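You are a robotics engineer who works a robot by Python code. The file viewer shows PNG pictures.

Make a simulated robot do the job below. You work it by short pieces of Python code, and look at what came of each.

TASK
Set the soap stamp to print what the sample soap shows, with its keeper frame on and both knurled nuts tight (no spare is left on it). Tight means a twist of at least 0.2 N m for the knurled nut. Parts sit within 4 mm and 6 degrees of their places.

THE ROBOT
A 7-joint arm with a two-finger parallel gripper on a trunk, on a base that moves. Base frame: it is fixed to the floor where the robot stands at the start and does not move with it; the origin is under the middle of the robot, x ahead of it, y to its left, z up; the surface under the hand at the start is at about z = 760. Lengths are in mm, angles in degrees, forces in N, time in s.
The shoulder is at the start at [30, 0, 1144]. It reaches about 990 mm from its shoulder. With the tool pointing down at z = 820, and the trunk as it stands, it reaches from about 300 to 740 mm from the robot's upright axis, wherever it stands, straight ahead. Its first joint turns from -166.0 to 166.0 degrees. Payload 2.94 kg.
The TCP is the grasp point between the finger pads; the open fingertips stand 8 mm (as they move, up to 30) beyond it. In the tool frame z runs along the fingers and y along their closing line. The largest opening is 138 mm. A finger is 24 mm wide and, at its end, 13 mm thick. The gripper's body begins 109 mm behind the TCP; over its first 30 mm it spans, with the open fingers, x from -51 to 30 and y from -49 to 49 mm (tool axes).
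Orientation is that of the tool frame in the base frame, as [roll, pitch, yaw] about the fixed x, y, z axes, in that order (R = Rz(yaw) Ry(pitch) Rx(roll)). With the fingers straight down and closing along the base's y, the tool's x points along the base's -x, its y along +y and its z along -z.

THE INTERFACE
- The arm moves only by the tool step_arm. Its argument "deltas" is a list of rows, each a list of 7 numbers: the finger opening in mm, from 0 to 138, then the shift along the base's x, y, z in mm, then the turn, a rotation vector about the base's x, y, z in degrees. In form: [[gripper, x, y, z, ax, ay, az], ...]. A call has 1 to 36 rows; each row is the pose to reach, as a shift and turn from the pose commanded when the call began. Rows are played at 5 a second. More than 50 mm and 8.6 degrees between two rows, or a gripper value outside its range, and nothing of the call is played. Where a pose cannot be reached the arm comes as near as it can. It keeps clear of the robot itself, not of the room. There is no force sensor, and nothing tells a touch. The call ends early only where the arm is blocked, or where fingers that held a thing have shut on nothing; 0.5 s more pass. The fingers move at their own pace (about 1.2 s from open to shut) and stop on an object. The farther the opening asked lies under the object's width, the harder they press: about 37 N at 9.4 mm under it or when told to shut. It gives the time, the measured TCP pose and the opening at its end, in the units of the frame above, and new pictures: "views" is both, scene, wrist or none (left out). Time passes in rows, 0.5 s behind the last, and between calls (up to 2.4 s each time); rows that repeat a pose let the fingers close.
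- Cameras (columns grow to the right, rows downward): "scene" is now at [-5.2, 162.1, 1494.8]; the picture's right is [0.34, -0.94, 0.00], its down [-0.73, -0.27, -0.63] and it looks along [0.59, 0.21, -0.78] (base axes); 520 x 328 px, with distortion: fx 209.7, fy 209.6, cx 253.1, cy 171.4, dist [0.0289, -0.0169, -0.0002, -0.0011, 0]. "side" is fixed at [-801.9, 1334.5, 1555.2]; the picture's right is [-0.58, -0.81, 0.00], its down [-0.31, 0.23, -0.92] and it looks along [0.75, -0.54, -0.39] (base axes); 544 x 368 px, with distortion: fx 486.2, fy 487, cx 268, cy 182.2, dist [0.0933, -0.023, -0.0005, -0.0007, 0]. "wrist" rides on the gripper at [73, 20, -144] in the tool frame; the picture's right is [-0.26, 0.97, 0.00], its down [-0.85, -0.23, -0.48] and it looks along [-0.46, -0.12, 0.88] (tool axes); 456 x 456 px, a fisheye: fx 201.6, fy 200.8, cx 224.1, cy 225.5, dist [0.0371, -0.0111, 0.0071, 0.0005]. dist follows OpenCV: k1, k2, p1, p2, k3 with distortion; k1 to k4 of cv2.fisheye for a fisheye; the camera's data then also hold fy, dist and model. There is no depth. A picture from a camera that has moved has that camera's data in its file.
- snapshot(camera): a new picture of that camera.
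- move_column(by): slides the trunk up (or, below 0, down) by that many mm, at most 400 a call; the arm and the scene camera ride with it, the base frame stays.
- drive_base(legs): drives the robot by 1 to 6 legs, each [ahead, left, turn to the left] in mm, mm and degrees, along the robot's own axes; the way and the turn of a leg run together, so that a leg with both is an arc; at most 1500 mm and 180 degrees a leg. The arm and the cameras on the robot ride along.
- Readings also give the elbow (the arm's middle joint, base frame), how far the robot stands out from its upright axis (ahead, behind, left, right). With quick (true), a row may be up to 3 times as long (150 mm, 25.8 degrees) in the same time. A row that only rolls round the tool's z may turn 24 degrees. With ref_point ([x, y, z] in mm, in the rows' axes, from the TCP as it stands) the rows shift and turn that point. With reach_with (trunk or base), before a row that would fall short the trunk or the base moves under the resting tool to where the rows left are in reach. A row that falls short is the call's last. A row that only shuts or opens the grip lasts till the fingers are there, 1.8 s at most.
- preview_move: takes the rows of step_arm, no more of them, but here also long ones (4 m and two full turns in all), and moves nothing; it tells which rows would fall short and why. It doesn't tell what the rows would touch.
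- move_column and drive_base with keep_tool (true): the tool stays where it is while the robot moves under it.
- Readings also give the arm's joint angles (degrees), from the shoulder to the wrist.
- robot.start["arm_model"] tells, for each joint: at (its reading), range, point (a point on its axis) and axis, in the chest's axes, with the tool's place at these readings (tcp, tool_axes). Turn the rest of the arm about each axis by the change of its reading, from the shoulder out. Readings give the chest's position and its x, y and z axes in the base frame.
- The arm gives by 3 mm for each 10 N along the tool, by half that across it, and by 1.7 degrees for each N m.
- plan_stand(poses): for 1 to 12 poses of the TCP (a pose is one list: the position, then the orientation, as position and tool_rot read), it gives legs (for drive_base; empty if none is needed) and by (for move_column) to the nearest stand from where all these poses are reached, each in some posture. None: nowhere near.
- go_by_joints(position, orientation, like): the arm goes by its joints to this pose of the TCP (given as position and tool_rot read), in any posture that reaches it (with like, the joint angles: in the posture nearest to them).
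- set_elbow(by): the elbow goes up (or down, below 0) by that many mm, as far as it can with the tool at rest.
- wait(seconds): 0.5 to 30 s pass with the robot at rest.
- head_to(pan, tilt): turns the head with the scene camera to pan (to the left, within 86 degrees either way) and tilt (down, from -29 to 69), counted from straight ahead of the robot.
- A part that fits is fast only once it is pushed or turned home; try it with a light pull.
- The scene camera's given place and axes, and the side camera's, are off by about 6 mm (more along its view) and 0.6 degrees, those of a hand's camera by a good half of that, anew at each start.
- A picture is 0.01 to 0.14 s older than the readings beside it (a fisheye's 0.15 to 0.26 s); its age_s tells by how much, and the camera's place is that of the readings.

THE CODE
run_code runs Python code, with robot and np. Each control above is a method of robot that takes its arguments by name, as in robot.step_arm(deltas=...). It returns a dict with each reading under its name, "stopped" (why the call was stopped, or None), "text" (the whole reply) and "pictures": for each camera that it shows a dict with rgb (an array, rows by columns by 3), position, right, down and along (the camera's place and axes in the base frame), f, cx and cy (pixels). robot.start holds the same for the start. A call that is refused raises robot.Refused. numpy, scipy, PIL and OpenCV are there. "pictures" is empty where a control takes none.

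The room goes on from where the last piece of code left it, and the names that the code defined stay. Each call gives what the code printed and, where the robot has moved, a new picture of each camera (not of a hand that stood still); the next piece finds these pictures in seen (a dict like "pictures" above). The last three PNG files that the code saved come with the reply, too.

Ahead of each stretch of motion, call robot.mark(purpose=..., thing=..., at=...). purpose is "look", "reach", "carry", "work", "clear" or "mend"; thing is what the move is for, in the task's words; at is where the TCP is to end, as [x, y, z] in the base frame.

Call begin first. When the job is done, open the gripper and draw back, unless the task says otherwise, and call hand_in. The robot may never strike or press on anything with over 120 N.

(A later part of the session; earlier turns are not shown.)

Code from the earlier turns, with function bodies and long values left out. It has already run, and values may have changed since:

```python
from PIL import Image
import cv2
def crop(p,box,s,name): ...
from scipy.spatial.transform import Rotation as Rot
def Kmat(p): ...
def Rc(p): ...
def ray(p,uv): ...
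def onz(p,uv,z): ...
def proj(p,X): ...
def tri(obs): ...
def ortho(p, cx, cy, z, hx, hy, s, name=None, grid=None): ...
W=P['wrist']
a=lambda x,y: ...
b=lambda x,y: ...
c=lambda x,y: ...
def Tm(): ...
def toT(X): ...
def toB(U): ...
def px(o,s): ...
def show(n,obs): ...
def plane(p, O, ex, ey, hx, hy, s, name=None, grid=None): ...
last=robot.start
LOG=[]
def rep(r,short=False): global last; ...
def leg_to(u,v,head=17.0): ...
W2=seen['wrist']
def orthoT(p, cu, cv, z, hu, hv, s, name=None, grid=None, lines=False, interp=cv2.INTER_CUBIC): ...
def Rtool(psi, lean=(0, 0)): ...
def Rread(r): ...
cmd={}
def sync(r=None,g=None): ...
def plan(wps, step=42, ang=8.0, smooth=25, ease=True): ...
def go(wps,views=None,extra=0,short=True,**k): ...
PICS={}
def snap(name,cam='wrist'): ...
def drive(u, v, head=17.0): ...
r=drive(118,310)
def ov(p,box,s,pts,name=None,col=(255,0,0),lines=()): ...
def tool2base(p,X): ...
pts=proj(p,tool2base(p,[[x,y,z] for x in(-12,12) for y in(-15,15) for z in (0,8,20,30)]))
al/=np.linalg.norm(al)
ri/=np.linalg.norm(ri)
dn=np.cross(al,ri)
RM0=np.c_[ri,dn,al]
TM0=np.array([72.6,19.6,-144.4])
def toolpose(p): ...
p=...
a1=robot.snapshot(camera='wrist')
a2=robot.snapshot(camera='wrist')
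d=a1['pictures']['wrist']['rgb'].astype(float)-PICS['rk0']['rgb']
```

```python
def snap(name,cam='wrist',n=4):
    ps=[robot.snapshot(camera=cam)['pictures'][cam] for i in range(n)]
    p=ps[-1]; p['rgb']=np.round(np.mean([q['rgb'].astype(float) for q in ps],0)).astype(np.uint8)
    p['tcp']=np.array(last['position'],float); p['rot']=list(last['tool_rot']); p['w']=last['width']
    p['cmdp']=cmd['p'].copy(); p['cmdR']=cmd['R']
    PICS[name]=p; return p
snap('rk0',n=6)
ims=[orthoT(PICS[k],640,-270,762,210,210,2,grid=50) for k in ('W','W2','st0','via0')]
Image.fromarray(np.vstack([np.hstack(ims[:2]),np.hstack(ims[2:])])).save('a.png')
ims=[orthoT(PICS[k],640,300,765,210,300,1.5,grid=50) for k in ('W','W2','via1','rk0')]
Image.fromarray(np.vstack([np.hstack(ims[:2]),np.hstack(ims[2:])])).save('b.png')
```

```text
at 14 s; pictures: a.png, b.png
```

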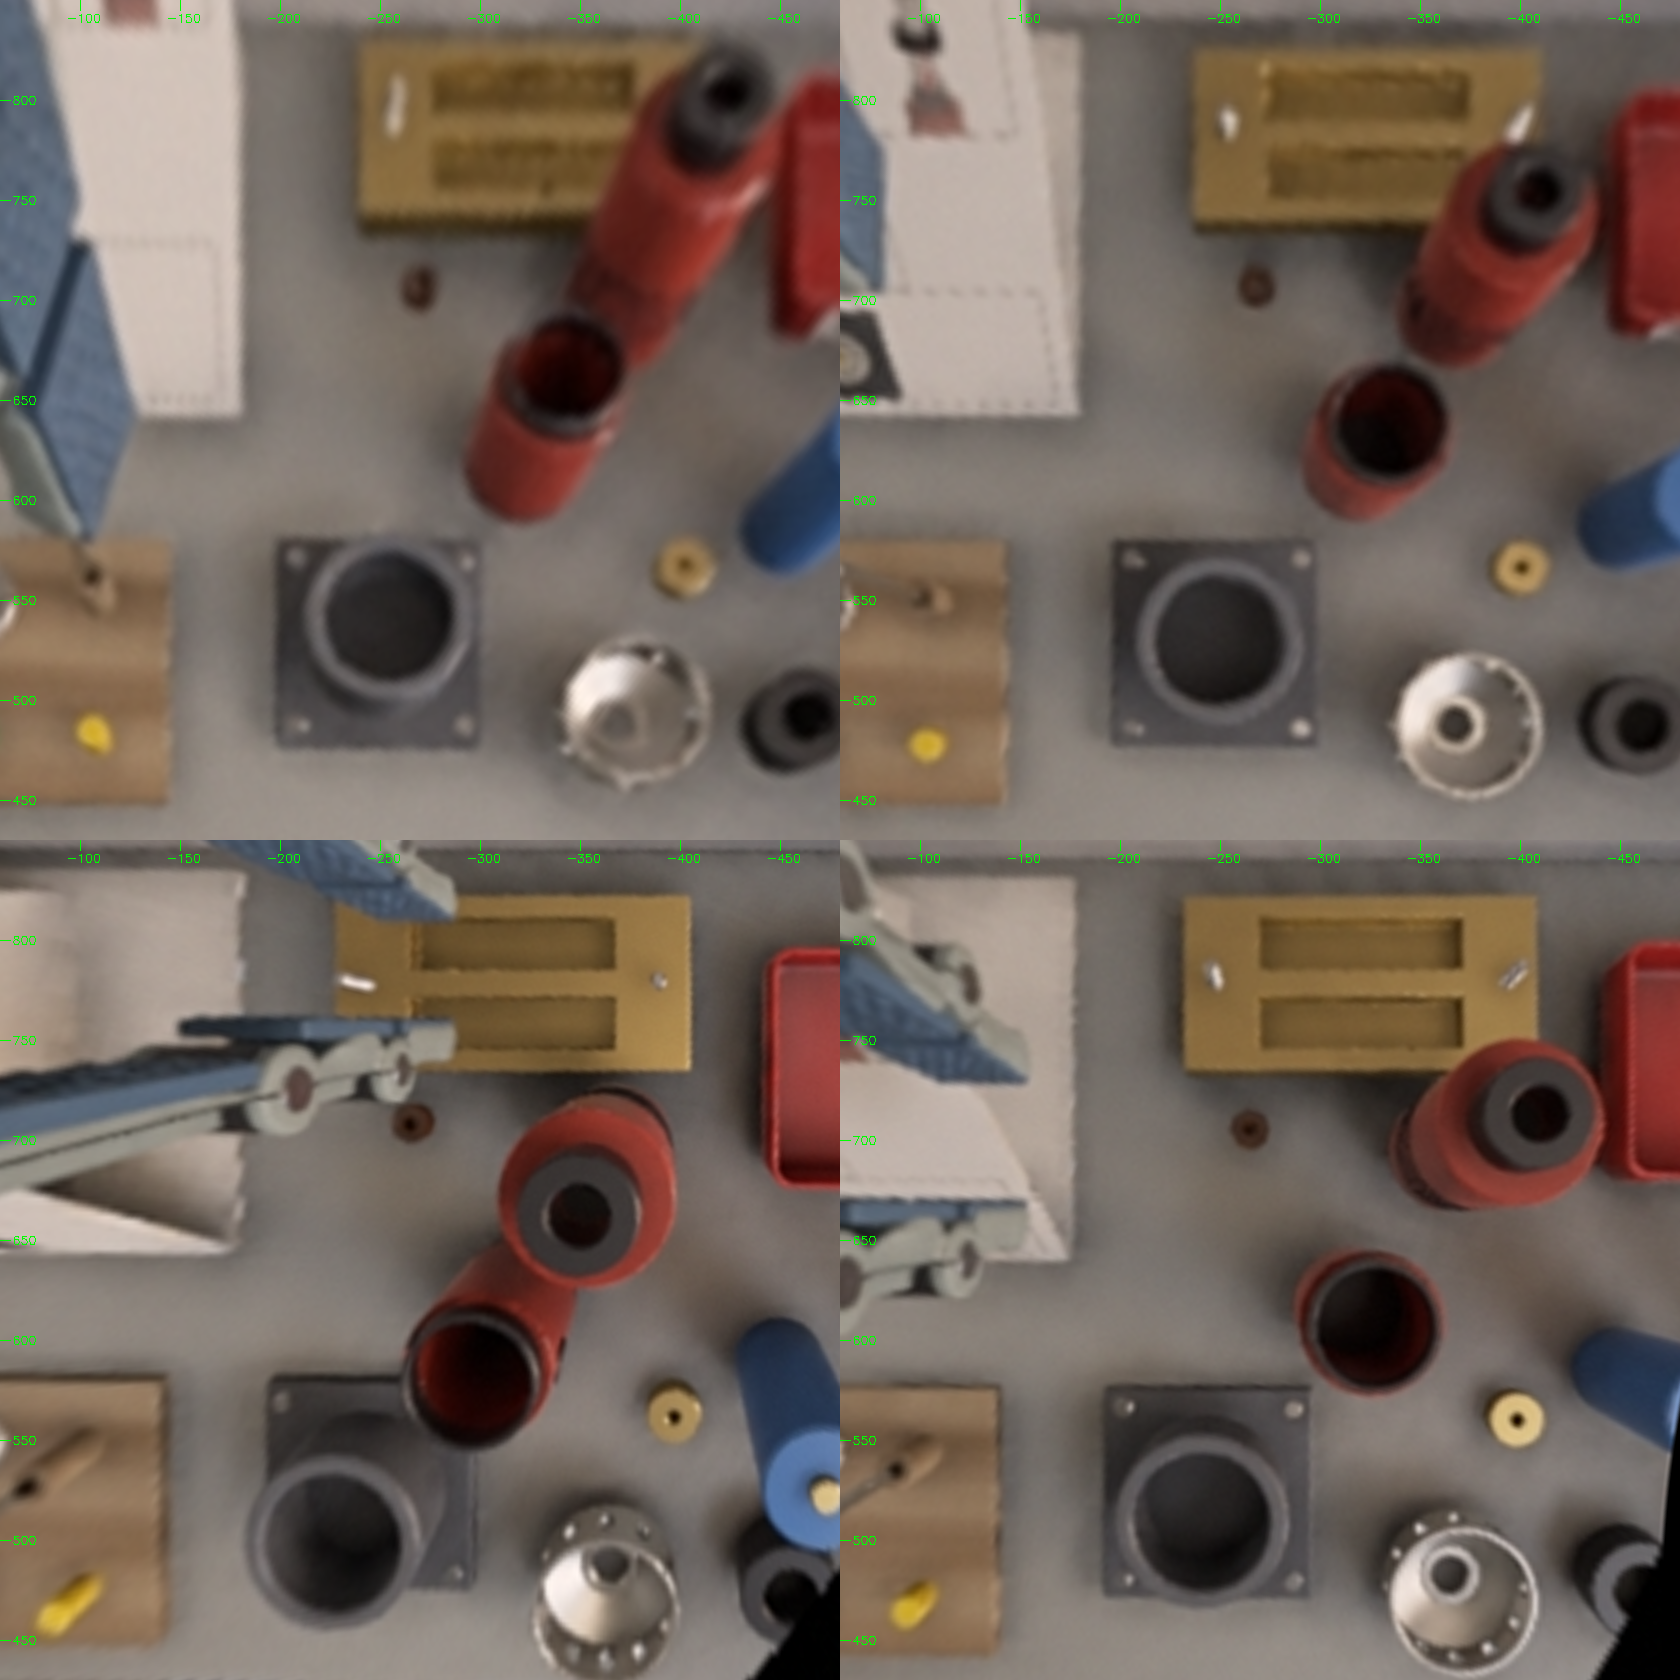

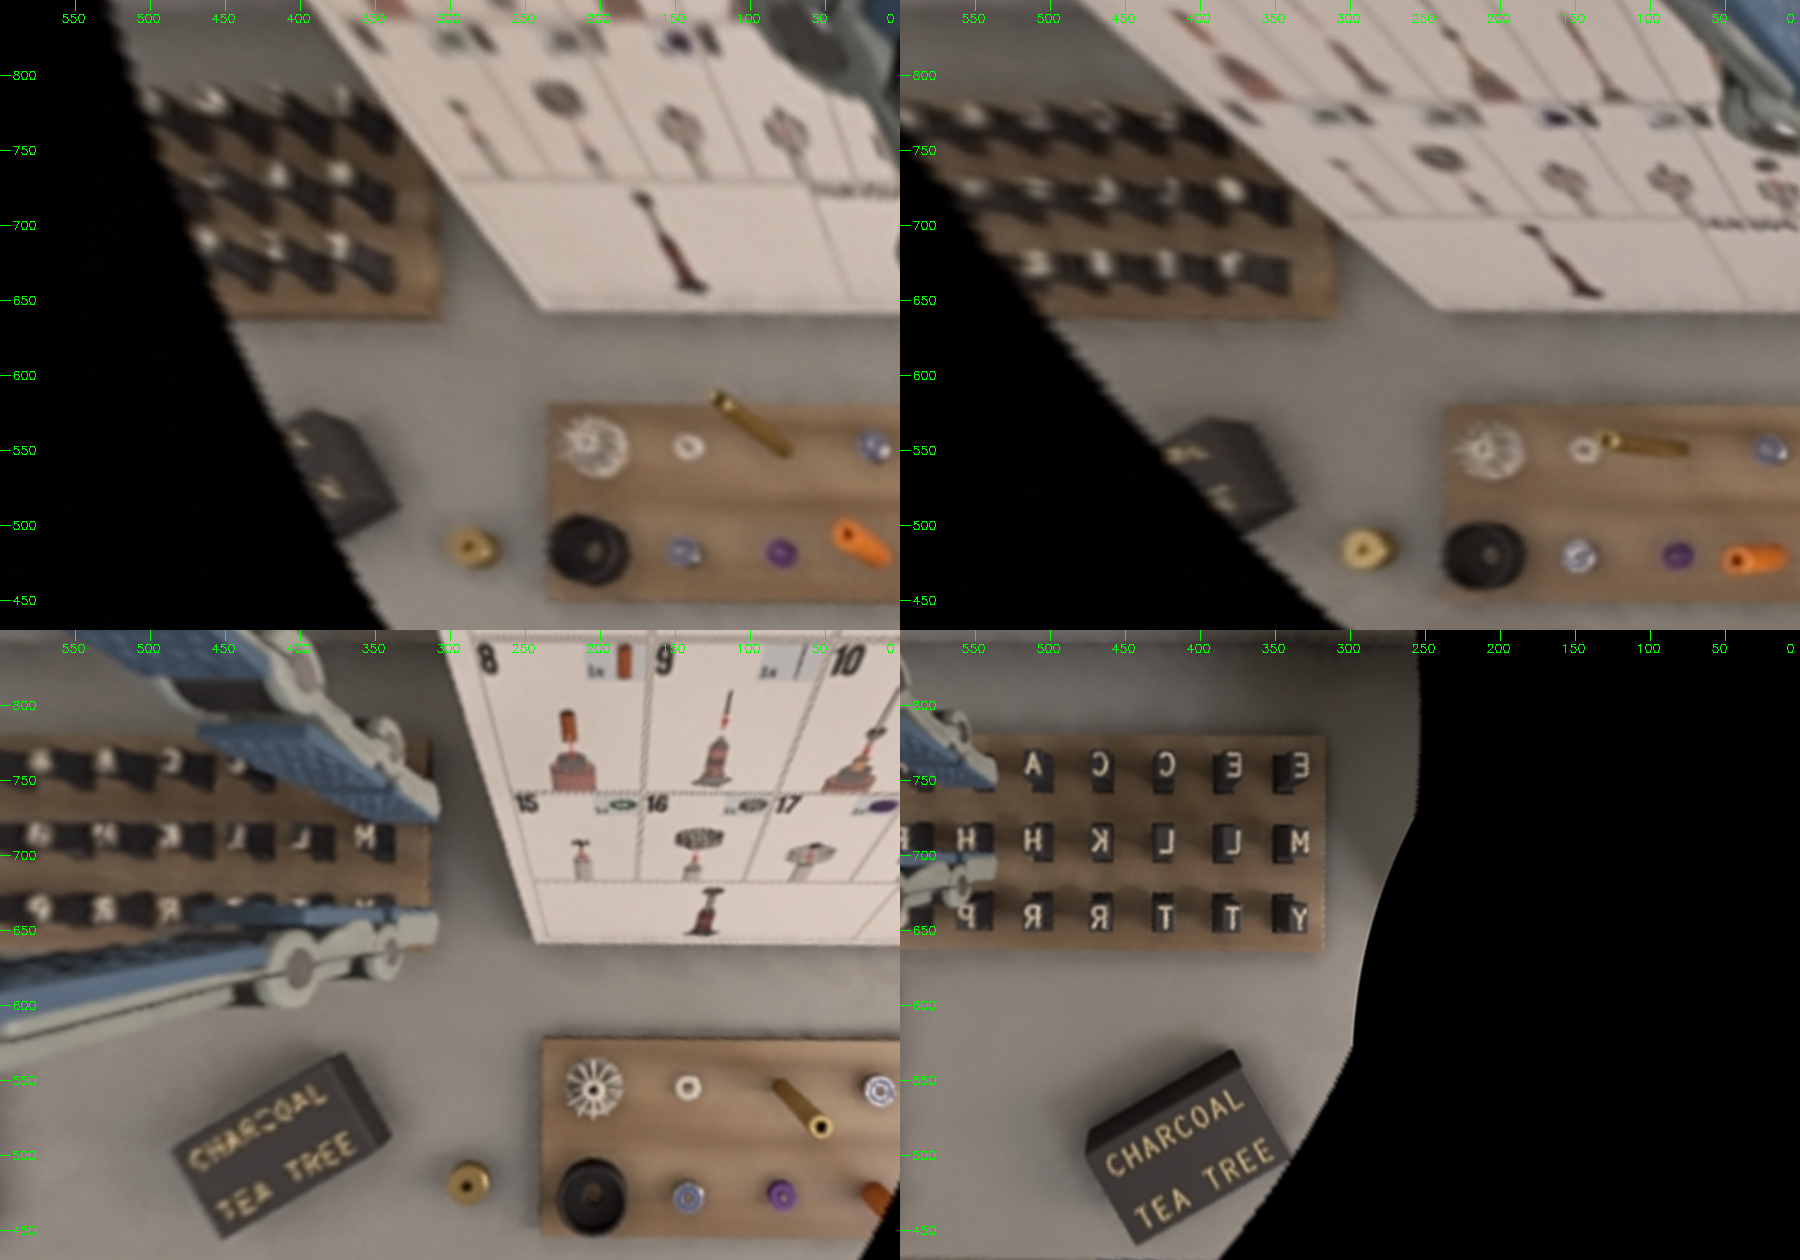

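```python
from scipy.optimize import least_squares
OBS=[]
def addA(k,off,d):
    for n,(x,y) in d.items(): OBS.append((k,n,proj(PICS[k],toB([850-(y-off[1])/2,-60-(x-off[0])/2,762]))[0]))
def addB(k,off,d):
    for n,(x,y) in d.items(): OBS.append((k,n,proj(PICS[k],toB([850-(y-off[1])/1.5,600-(x-off[0])/1.5,765]))[0]))
addA('W',(0,0),dict(sBL=(360,42),sFL=(360,215),nut2=(685,565),grom=(420,286),pBR=(243,415),s1=(297,557),s2=(468,560),s3=(299,724),s4=(465,725),bBR=(171,541),bFR=(169,803),bot=(724,90),cup=(568,375),yel=(93,733),stL=(398,82)))
addA('W2',(840,0),dict(sBL=(1192,50),sFL=(1194,222),sBR=(1542,50),nut2=(1522,568),grom=(1256,286),pBR=(1081,414),s1=(1133,559),s2=(1302,559),s3=(1133,728),s4=(1301,728),bBR=(1007,541),bFR=(1007,804),bot=(1540,192),cup=(1392,422),yel=(926,745)))
addA('st0',(0,840),dict(sBR=(691,896),sFR=(691,1071),nut2=(674,1417),grom=(411,1124),pBR=(238,1253),s1=(281,1403),s4=(457,1573),bBR=(165,1380),bFR=(165,1648),bot=(580,1215),cup=(473,1380),yel=(52,1621),stL=(345,981),stR=(660,981)))
addA('via0',(840,840),dict(sBL=(1185,898),sFL=(1185,1071),sBR=(1537,897),nut2=(1517,1420),grom=(1249,1129),pBR=(1070,1260),s1=(1124,1408),s2=(1295,1409),s3=(1126,1581),s4=(1295,1581),bBR=(1000,1389),bFR=(1000,1655),bot=(1541,1112),cup=(1374,1324),yel=(906,1611),stL=(1211,968),stR=(1520,968)))
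addB('W',(0,0),dict(nut1=(468,547),wash=(688,447),pur=(781,552),pBL=(543,310),bBL=(547,403),bFL=(547,600),tube=(720,400),M=(341,172)))
addB('W2',(900,0),dict(nut1=(1362,550),wash=(1584,451),pur=(1677,556),pBL=(1440,310),bBL=(1442,405),bFL=(1442,600),tube=(1607,441),M=(1232,190)))
addB('via1',(0,630),dict(nut1=(466,1186),wash=(688,1088),pur=(782,1196),pBL=(537,942),bBL=(543,1039),bFL=(543,1236),tube=(821,1127),M=(366,838),so1=(172,1150),so2=(222,1239),so3=(362,1156),so4=(316,1068),rBR=(431,737),rFR=(431,950)))
addB('rk0',(900,630),dict(M=(1300,843),so1=(1085,1157),so2=(1136,1245),so3=(1291,1157),so4=(1243,1071),rBR=(1326,736),rFR=(1325,951)))
f1=px((110,215),10);f2=px((285-70,175),10);f3=px((170,175),9)
FO=[((1,-69,0),f1(383,120)),((-1,-69,0),f1(482,325)),((1,69,0),f2(872,148)),((-1,69,0),f2(888,380)),((1,-15,1),f3(325,253)),((-1,-15,1),f3(386,432)),((1,15,1),f3(610,183))]
def camfrom(p,t,R,m):
    Rm=Rot.from_rotvec(np.radians(m[3:6])).as_matrix()@RM0; M=R.as_matrix()@Rm
    q=dict(p); q['raw']=p.get('raw',p); q.update(position=t+R.apply(TM0+m[:3]),right=M[:,0],down=M[:,1],along=M[:,2],t=t,R=R); return q
def BA(usef=True,sp=.4,sr=.08):
    names=sorted({o[1] for o in OBS}); views=sorted({o[0] for o in OBS})
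    X0=np.array([tri([(PICS[k],uv) for k,n_,uv in OBS if n_==n])[0] for n in names])
    TP={k:toolpose(PICS[k]) for k in views}
    idx={k:[names.index(o[1]) for o in OBS if o[0]==k] for k in views}; uvs={k:np.array([o[2] for o in OBS if o[0]==k]) for k in views}
    def res(x):
        m=x[:6];hw,zt,z0,dop=x[6:10];dv=x[10:10+6*len(views)].reshape(-1,6);X=x[10+6*len(views):].reshape(-1,3)
        r=[]
        for i,k in enumerate(views):
            t,R=TP[k]; q=camfrom(PICS[k],t+dv[i,:3],Rot.from_rotvec(np.radians(dv[i,3:]))*R,m)
            r+=list(((proj(q,X[idx[k]])-uvs[k])/.35).ravel())
        q=camfrom(W,np.zeros(3),Rot.identity(),m)
        for (sx,y,c_),uv in FO:
            r+=list((proj(q,[sx*hw,y+(0 if c_ else np.sign(y)*dop),zt if c_ else z0])[0]-uv)/(.4 if usef else 40))
        r+=list(m[:3]/2.5)+list(m[3:]/.35)+[(hw-12)/.7,(z0-8)/.7,dop/1.]+list((dv[:,:3]/sp).ravel())+list((dv[:,3:]/sr).ravel())
        return np.array(r)
    x0=np.r_[np.zeros(6),12,25,8,0,np.zeros(6*len(views)),X0.ravel()]
    s=least_squares(res,x0,loss='soft_l1',f_scale=1.5)
    sd=np.sqrt(np.diag(np.linalg.inv(s.jac.T@s.jac)))
    print('mount',s.x[:10],'\n sd',sd[:10],'rms',np.sqrt(np.mean(res(s.x)[:2*len(OBS)]**2))*.35,'finger res',res(s.x)[2*len(OBS):2*len(OBS)+14]*(.4 if usef else 40))
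    print(dict(zip(views,s.x[10:10+6*len(views)].reshape(-1,6))))
    return s.x[:6],dict(zip(names,toT(s.x[10+6*len(views):].reshape(-1,3))))
m,LM=BA(False)
MOUNT,LM=BA(True)
for k,v in LM.items(): print(k,v)
```

```text
code13:39: RuntimeWarning: invalid value encountered in sqrt
  sd=np.sqrt(np.diag(np.linalg.inv(s.jac.T@s.jac)))
mount [ 3.76  3.07  0.11  0.41 -0.04 -0.1  12.   34.64  8.    0.  ] 
 sd [ 1.11  0.83  2.49  0.12  0.12  0.09  0.7  56.14  0.7   1.  ] rms 0.2829952105820011 finger res [-1.55  1.52 -0.91  2.02 -1.73  1.47 -0.79  3.53 -0.86 -0.61 -0.51  0.81 -2.05 -0.44]
{'W': array([-0.08,  0.06,  0.03,  0.01,  0.01,  0.03]), 'W2': array([ 0.08,  0.  ,  0.09, -0.04, -0.05,  0.01]), 'rk0': array([-0.02,  0.02,  0.29, -0.04,  0.02, -0.01]), 'st0': array([-0.43,  0.08,  0.3 ,  0.  ,  0.15, -0.04]), 'via0': array([ 0.65, -0.23, -0.78,  0.01, -0.14, -0.  ]), 'via1': array([-0.07,  0.05, -0.17,  0.01, -0.  ,  0.01])}
mount [ 3.21  1.13 -2.28  0.21 -0.06 -0.13 11.29 30.47  8.17  0.68] 
 sd [0.74 0.51 1.33 0.1  0.11 0.08 0.2  1.06 0.7  0.58] rms 0.2907942344916764 finger res [-0.09  0.21 -0.24 -0.57 -0.54  0.06  0.2   0.41  0.26 -0.12  0.21  0.26 -0.6  -0.02]
{'W': array([-0.  ,  0.26,  0.01,  0.02,  0.  ,  0.06]), 'W2': array([ 0.12,  0.23,  0.03, -0.04, -0.07,  0.01]), 'rk0': array([-0.13, -0.05,  0.36, -0.05,  0.03, -0.03]), 'st0': array([-0.52, -0.2 ,  0.21, -0.01,  0.12, -0.02]), 'via0': array([ 0.67, -0.57, -0.76, -0.01, -0.18,  0.01]), 'via1': array([-0.04,  0.21, -0.07,  0.03, -0.01,  0.01])}
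M [706.59 341.47 792.4 ]
bBL [577.01 235.48 766.82]
bBR [ 577.   -144.06  762.97]
bFL [446.35 235.03 767.02]
bFR [ 445.09 -144.99  764.53]
bot [ 696.22 -368.9   874.67]
cup [ 618.53 -321.27  829.31]
grom [ 706.47 -268.12  762.9 ]
nut1 [480.26 285.81 768.84]
nut2 [ 563.51 -400.15  768.9 ]
pBL [641.3  240.32 763.83]
pBR [ 641.02 -179.78  762.2 ]
pur [476.43  77.38 771.84]
rBR [779.99 311.57 764.85]
rFR [635.28 311.63 763.88]
s1 [ 568.18 -206.72  766.84]
s2 [ 567.6  -291.59  766.22]
s3 [ 483.91 -208.29  768.84]
s4 [ 483.78 -291.68  766.21]
sBL [ 818.23 -236.76  772.18]
sBR [ 818.65 -408.02  773.54]
sFL [ 733.58 -237.23  771.96]
sFR [  283.8   -798.13 -6672.93]
so1 [507.86 471.86 779.25]
so2 [451.18 439.47 778.5 ]
so3 [512.8  344.35 786.45]
so4 [565.76 373.96 786.4 ]
stL [ 775.3  -252.13  795.23]
stR [ 775.88 -392.78  793.52]
tube [546.    76.93 832.68]
wash [546.13 139.12 770.65]
yel [ 476.03 -108.3   781.65]
at 14 s; pictures: none, as the robot has not moved
```

```python
def cal(p):
    t,R=toolpose(p); return camfrom(p,t,R,MOUNT)
Image.fromarray(np.vstack([orthoT(cal(PICS[k]),776,-322,772,48,92,8,grid=10) for k in ('st0','via0')])).save('a.png')
q=cal(PICS['rk0']); print(toT(q['position']),toT(cal(PICS['st0'])['position']),toT(cal(PICS['via0'])['position']))
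orthoT(q,708,420,792,75,110,8,'b.png',grid=10)
orthoT(q,530,660,775,110,70,5,'c.png',grid=10)
```

```text
[ 694.08  444.3  1016.6 ] [ 751.02 -393.47 1047.57] [ 658.   -278.03 1098.38]
at 14 s; pictures: a.png, b.png, c.png
```

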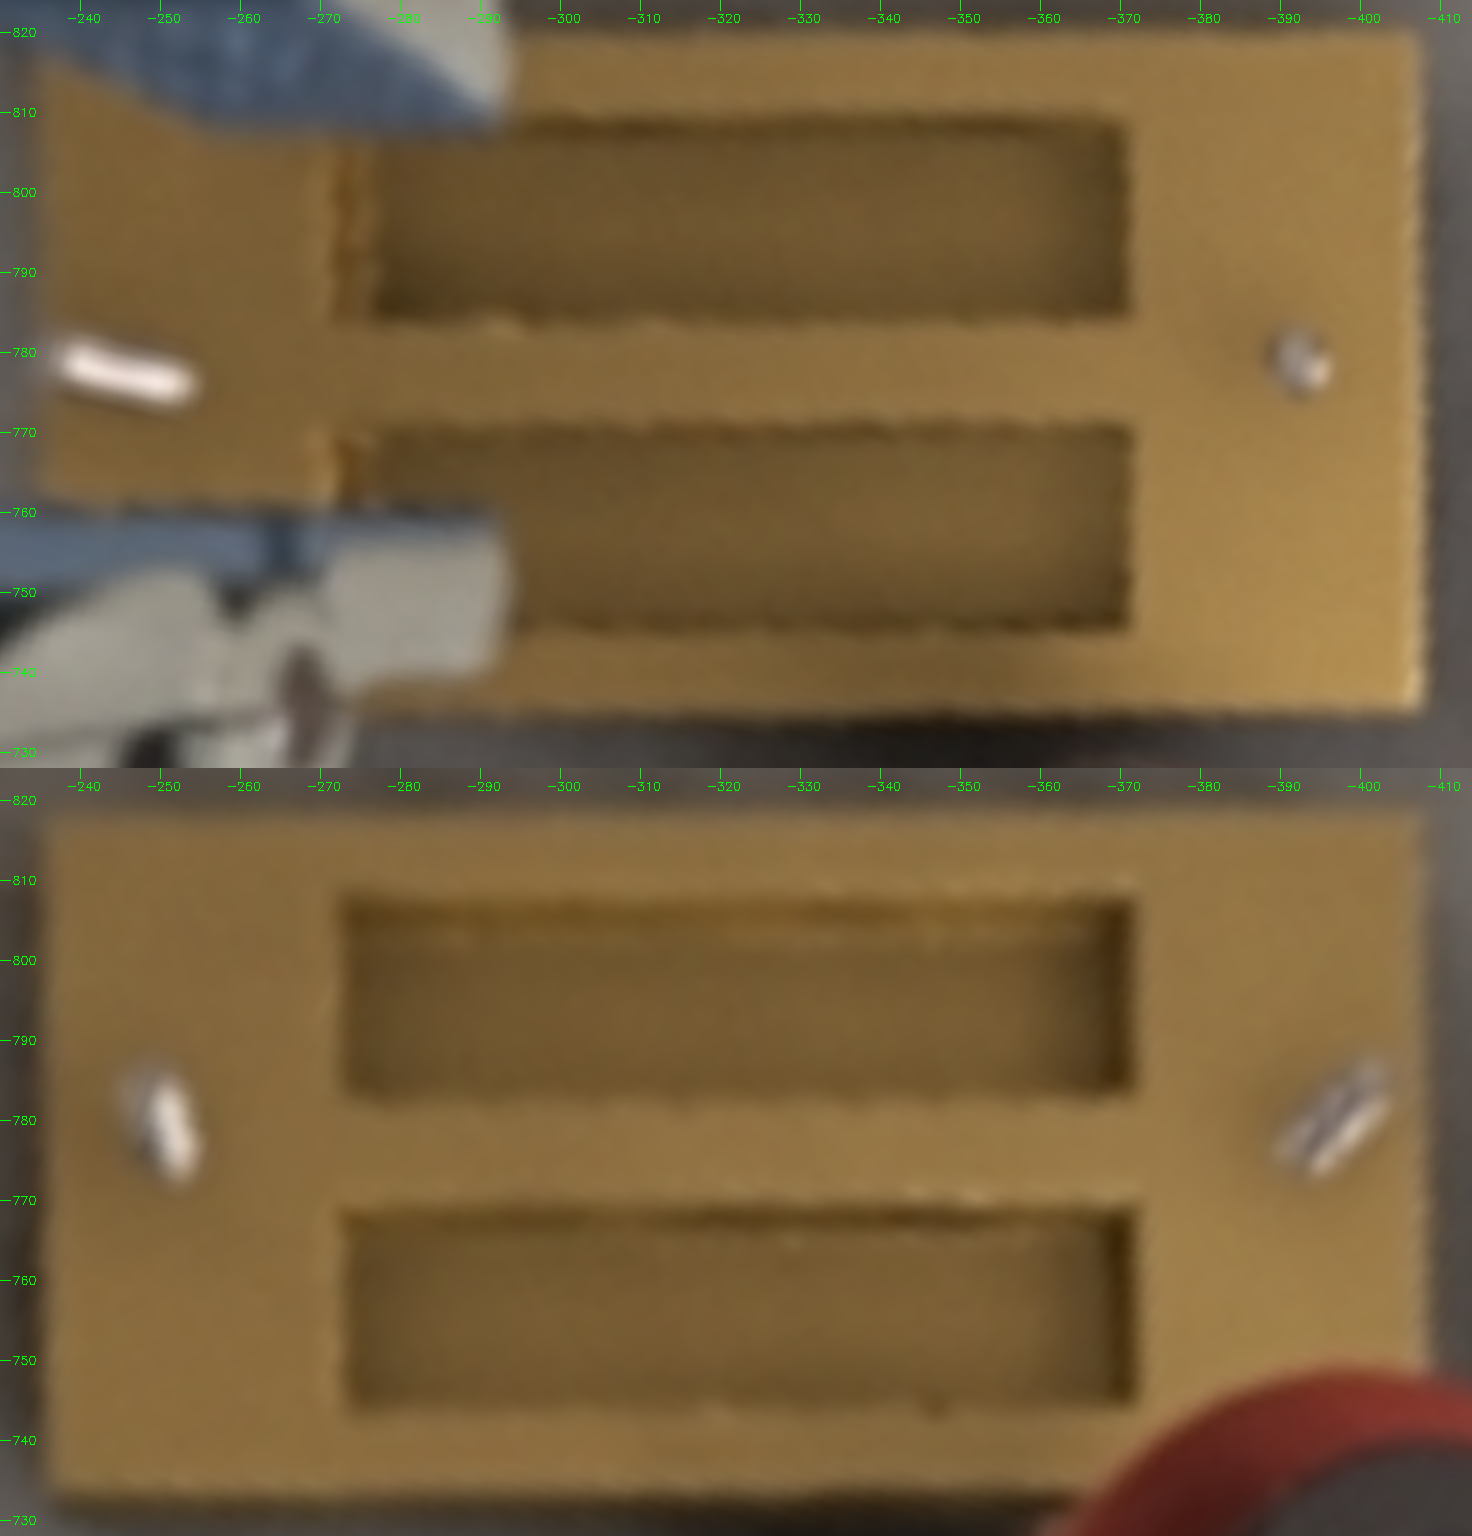

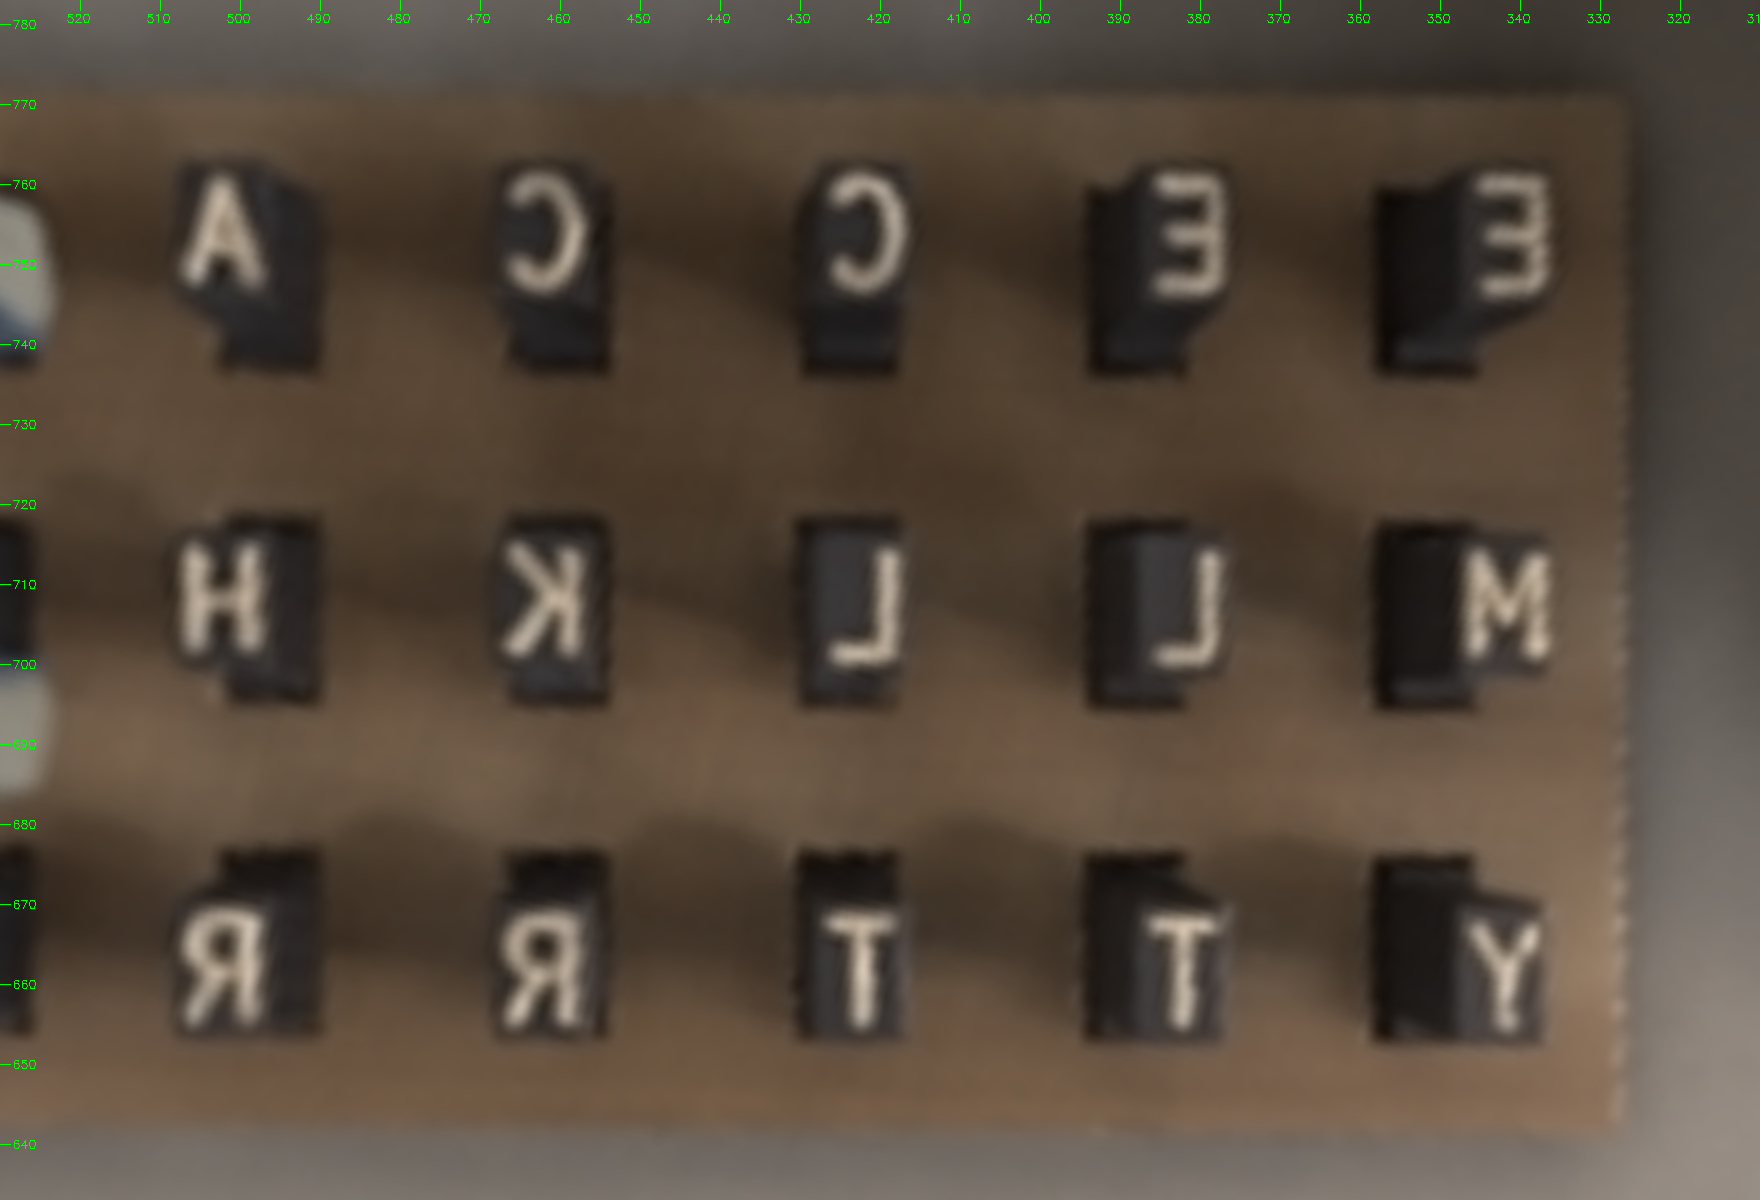

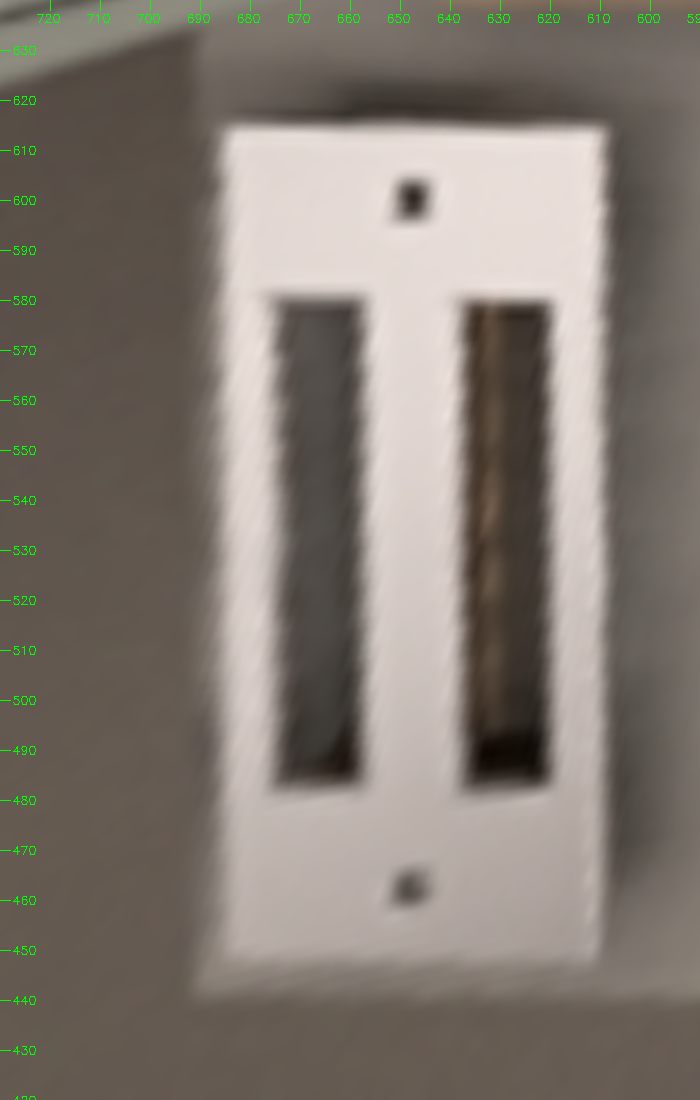

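```python
from scipy import ndimage as ndi
R270=Rtool(270)
def trim(a=.35):
    # in free air: pull the estimate of the commanded pose toward the readings
    cmd['p']=cmd['p']+a*(np.array(last['position'])-cmd['p'])
    cmd['R']=Rot.from_rotvec(a*(Rread(last)*cmd['R'].inv()).as_rotvec())*cmd['R']
def drive(u,v,head=17.0):
    x0,y0,h0=last['robot x, y, heading']
    r=rep(robot.drive_base(legs=[leg_to(u,v,head)]),True)
    x1,y1,h1=r['robot x, y, heading']; Z=Rot.from_euler('z',h1-h0,degrees=True)
    cmd['p']=Z.apply(cmd['p']-[x0,y0,0])+[x1,y1,0]; cmd['R']=Z*cmd['R']
    trim(.4)
    return r
ZT=792.
def gridpos(i,j): return np.array([753.9-46*i+(3-j)*.25+.4,622.2-40.05*j])
RACK=[' AAACCEE','EFHHKLLM','OOPRRTTY']
q0=cal(PICS['rk0'])
TPL={}
for ch,(i,j) in dict(A=(0,3),C=(0,4),E=(0,6),H=(1,3),K=(1,4),L=(1,5),M=(1,7),R=(2,4),T=(2,5),Y=(2,7)).items():
    u,v=gridpos(i,j); TPL[ch]=orthoT(q0,u,v,ZT,9,6.5,6)
def bl(im): return np.clip(im[...,2].astype(np.float32)-55,0,None)
def peak(M):
    _,mx,_,(x,y)=cv2.minMaxLoc(M)
    dx=dy=0
    if 0<x<M.shape[1]-1: dx=.5*(M[y,x-1]-M[y,x+1])/(M[y,x-1]-2*M[y,x]+M[y,x+1]-1e-9)
    if 0<y<M.shape[0]-1: dy=.5*(M[y-1,x]-M[y+1,x])/(M[y-1,x]-2*M[y,x]+M[y+1,x]-1e-9)
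    return x+dx,y+dy,mx
def glyph(q,ch,u,v,z=ZT,m=4):
    im=orthoT(q,u,v,z,9+m,6.5+m,6)
    x,y,sc=peak(cv2.matchTemplate(bl(im),bl(TPL[ch]),cv2.TM_CCOEFF_NORMED))
    return np.array([u+m-y/6,v+m-x/6]),sc
TAKEN=set()
def rackfit(q,verbose=False):
    out={}
    for i in range(3):
        for j in range(8):
            ch=RACK[i][j]
            if ch in TPL and (i,j) not in TAKEN:
                g,sc=glyph(q,ch,*gridpos(i,j))
                if sc>.8: out[(i,j)]=g
                if verbose and sc>.8: print(i,j,ch,g-gridpos(i,j),round(sc,2))
    return out
Image.fromarray(np.hstack(list(TPL.values()))).resize((1560,216),Image.BICUBIC).save('c.png')
trim()
u,v=gridpos(0,4)
robot.mark(purpose='reach',thing='type C',at=list(toB([u,v+7,807])))
go([([u,v+7,850],R270,27),([u,v+7,830],R270,27)]); trim()
q=cal(snap('pk0')); print(toT(q['t']),toT(cmd['p']))
rackfit(q,True)
crop(q,(140,120,310,290),6,'a.png')
orthoT(q,708,480,ZT,75,170,5,'b.png',grid=10)
```

```text
t 15.7 stopped None tcp uvz [753.06 469.12 831.7 ] rot [179.9, -0.1, -72.9] w 27.0 robot uv [112.76 311.02] 17.3 chest z 1143.1
[755.14 469.08 831.5 ] [753.7  469.04 830.6 ]
0 1 A [0.63 0.48] 0.94
0 2 A [0.41 0.2 ] 0.94
0 3 A [0.83 0.15] 0.87
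0 4 C [ 0.84 -0.18] 0.94
0 5 C [ 0.94 -0.5 ] 0.97
0 6 E [ 0.88 -0.65] 0.94
0 7 E [ 1.02 -1.08] 0.96
1 4 K [ 0.48 -0.24] 0.98
1 5 L [ 0.49 -0.48] 0.97
1 6 L [ 0.56 -0.91] 0.97
1 7 M [ 0.57 -0.99] 0.96
2 3 R [ 0.15 -0.14] 0.97
2 4 R [ 0.14 -0.39] 0.98
2 5 T [ 0.22 -0.49] 0.96
2 6 T [ 0.34 -0.84] 0.98
2 7 Y [ 0.49 -1.01] 0.97
at 16 s; pictures: scene, wrist, side, c.png, a.png, b.png
```

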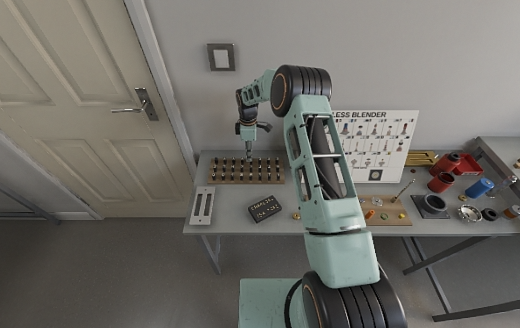

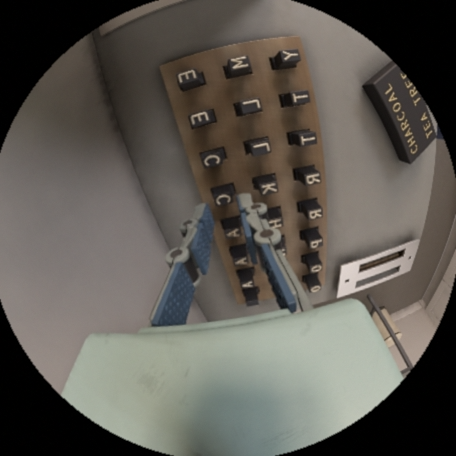

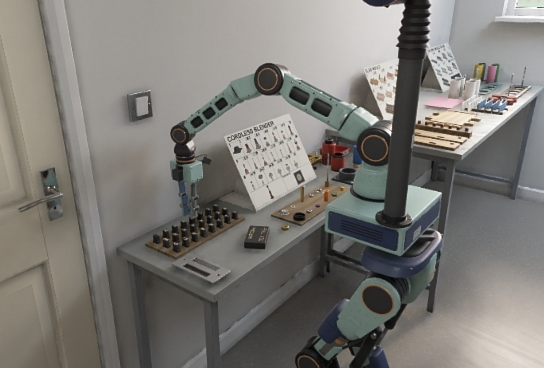

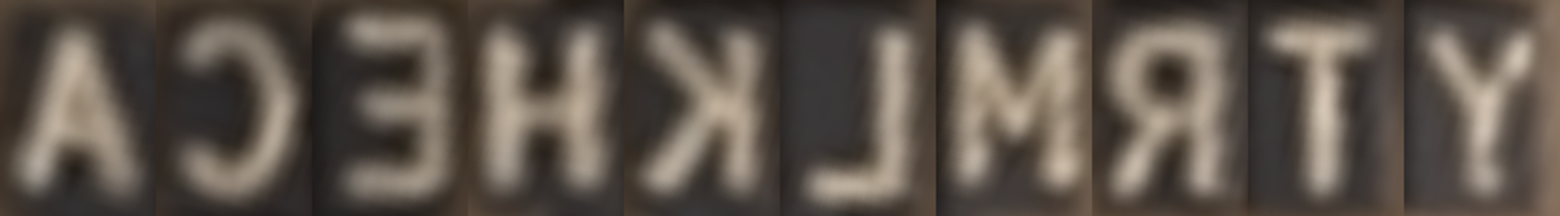

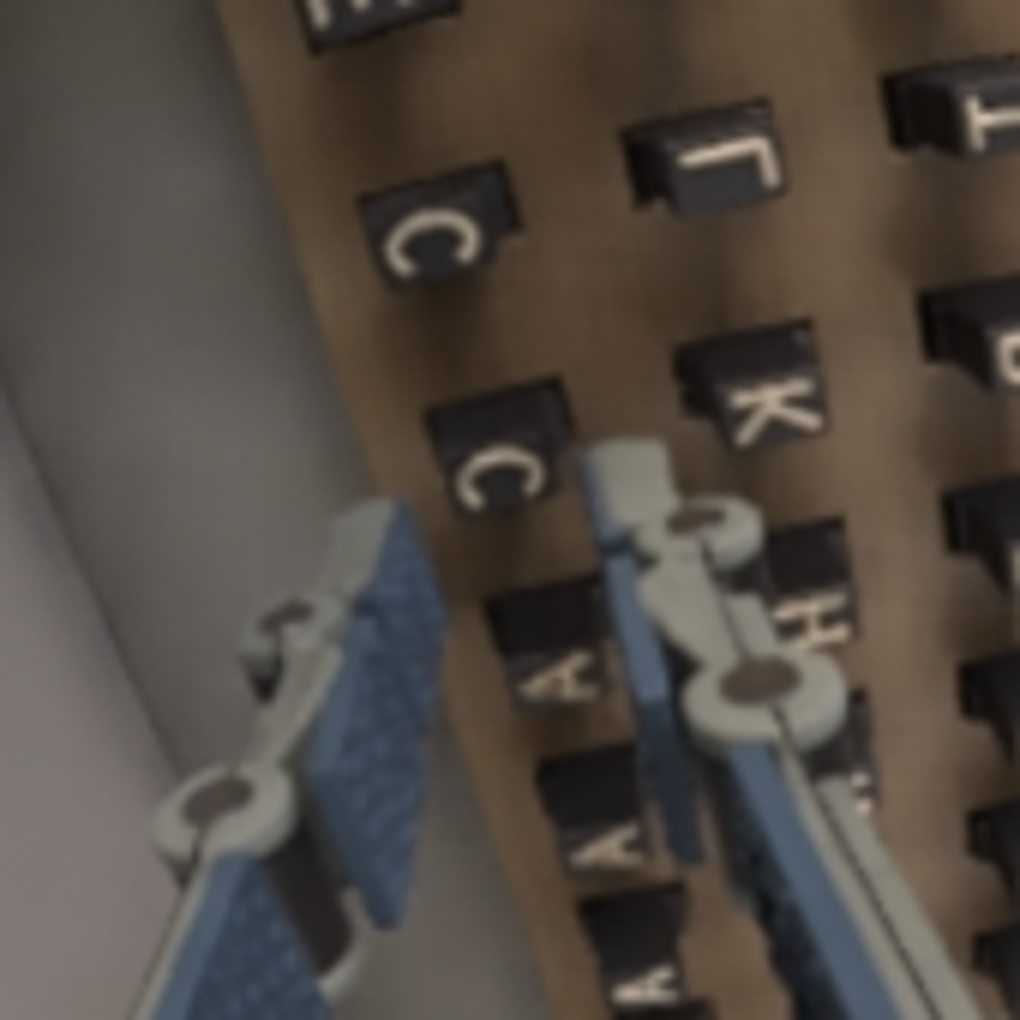

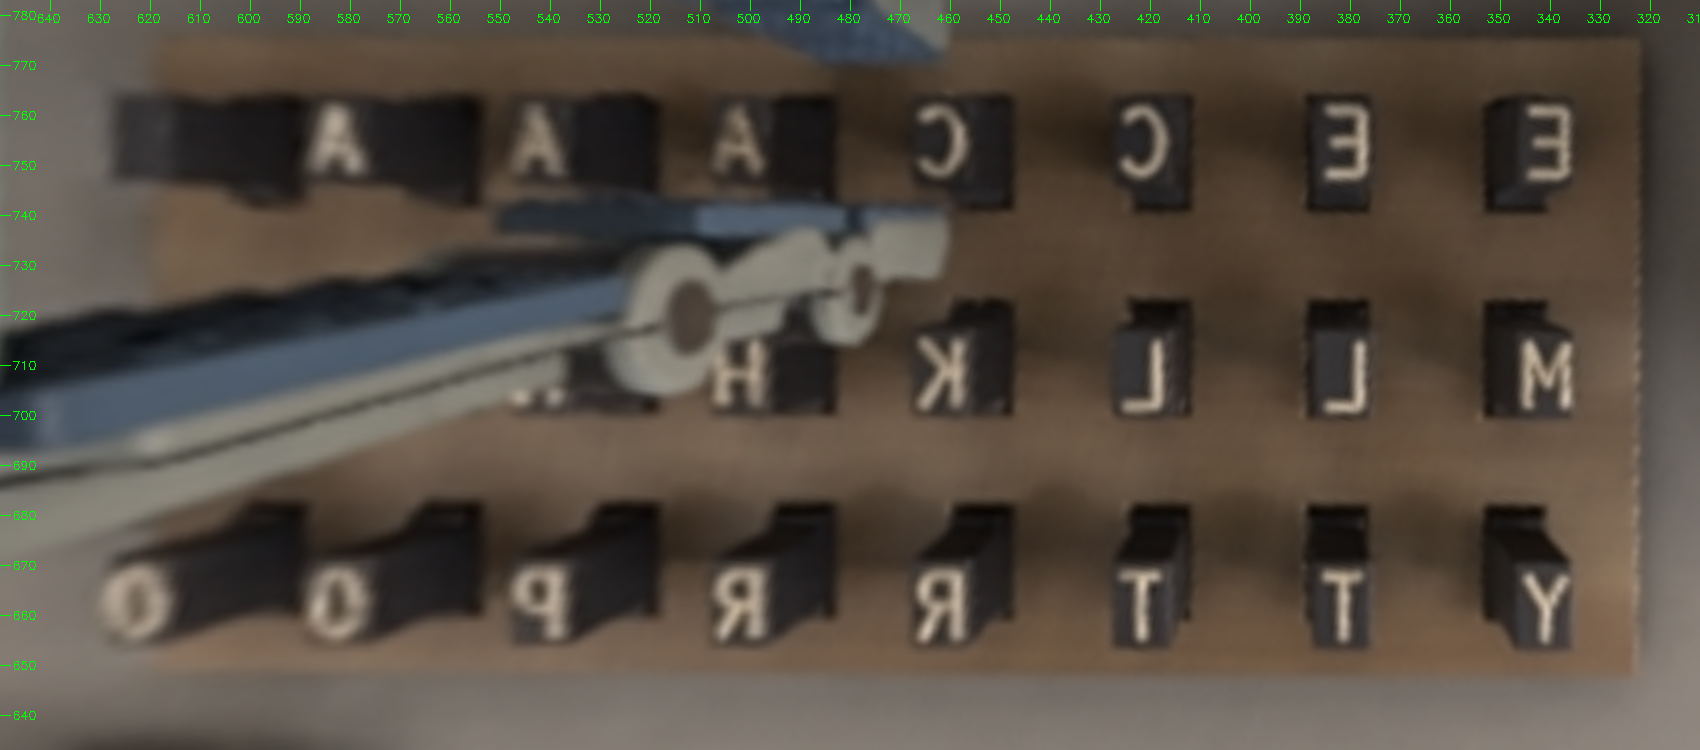

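```python
def gridpos(i,j):
    a_=np.radians(-.25); du=-46.*(i-1); dv=-40.*(j-3.5)
    return np.array([708.2+du*np.cos(a_)-dv*np.sin(a_),482.0+du*np.sin(a_)+dv*np.cos(a_)])
def pose_from(p,x,m=None): return camfrom(p,p['cmdp']+toB(x[:3]),Rot.from_rotvec(toB(np.radians(x[3:6])))*p['cmdR'],MOUNT if m is None else m)
def rackpose(p,verbose=True):
    x=np.zeros(6)
    for it in range(2):
        q=pose_from(p,x); G=rackfit(q)
        uv=np.array([proj(q,toB([*g,ZT]))[0] for g in G.values()]); X=toB([[*gridpos(*k),ZT] for k in G])
        f=lambda x:np.r_[((proj(pose_from(p,x),X)-uv)/.15).ravel(),x[:3]/1.5,x[3:]/.2]
        s=least_squares(f,x,loss='soft_l1'); x=s.x
    if verbose: print('rack fit n',len(G),'x',x,'rms px',round(float(np.sqrt(np.mean(f(x)[:-6]**2))*.15),2))
    return pose_from(p,x),x
q,x=rackpose(PICS['pk0']); rackpose(PICS['rk0'])
# sharper templates from the nearer picture
for ch,(i,j) in dict(C=(0,5),E=(0,6),K=(1,4),L=(1,5),M=(1,7),R=(2,4),T=(2,5),Y=(2,7),P=(2,2),O=(2,1)).items():
    TPL[ch]=orthoT(q,*gridpos(i,j),ZT,9,6.5,6)
for ch in 'TMYAHOECK':
    t_=bl(TPL[ch]); pad=np.pad(t_,12,mode='edge')
    xx,_,s1_=peak(cv2.matchTemplate(pad,t_[:,::-1].copy(),cv2.TM_CCOEFF_NORMED)); _,yy,s2_=peak(cv2.matchTemplate(pad,t_[::-1].copy(),cv2.TM_CCOEFF_NORMED))
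    print(ch,'sym centre dv',round(-(xx-12)/12,2),round(s1_,2),'du',round(-(yy-12)/12,2),round(s2_,2))
def adopt(x,rot=.5):
    cmd['p']=cmd['p']+toB(x[:3]); cmd['R']=Rot.from_rotvec(toB(np.radians(x[3:6]*[rot,rot,1])))*cmd['R']
adopt(x)
RR=Rtool(269.75)
u,v=gridpos(0,4)
go([([u,v+7,807],RR,27)],step=20)
snap('pk0b')
go([(None,None,13)])
p=snap('pk0c'); rackpose(p)
Image.fromarray(np.hstack([ov(PICS[k],(180,165,280,265),8,[]) for k in ('pk0b','pk0c')])).save('a.png')
```

```text
rack fit n 16 x [ 1.08  0.7  -0.69 -0.01  0.19 -0.07] rms px 0.14
rack fit n 17 x [-0.2  -0.88 -0.74 -0.25 -0.01 -0.03] rms px 0.13
T sym centre dv 0.08 0.97 du -0.11 0.77
M sym centre dv -0.31 0.93 du -0.13 0.78
Y sym centre dv -0.29 0.87 du 0.27 0.39
A sym centre dv 0.14 0.96 du -0.06 0.45
H sym centre dv 0.13 0.98 du -0.18 0.97
O sym centre dv 0.03 0.87 du -0.35 0.84
E sym centre dv -0.6 0.45 du -0.05 0.95
C sym centre dv 0.35 0.56 du 0.0 0.96
K sym centre dv -0.83 0.63 du 0.1 0.93
t 16.8 stopped None tcp uvz [753.76 467.97 806.6 ] rot [-180.0, -0.1, -73.4] w 27.0 robot uv [112.76 311.02] 17.3 chest z 1143.1
t 17.3 stopped None tcp uvz [753.73 467.88 806.6 ] rot [-180.0, -0.1, -73.4] w 17.8 robot uv [112.76 311.02] 17.3 chest z 1143.1
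rack fit n 19 x [ 0.73 -1.   -1.48 -0.09  0.09 -0.27] rms px 0.12
at 17 s; pictures: scene, wrist, side, a.png
```

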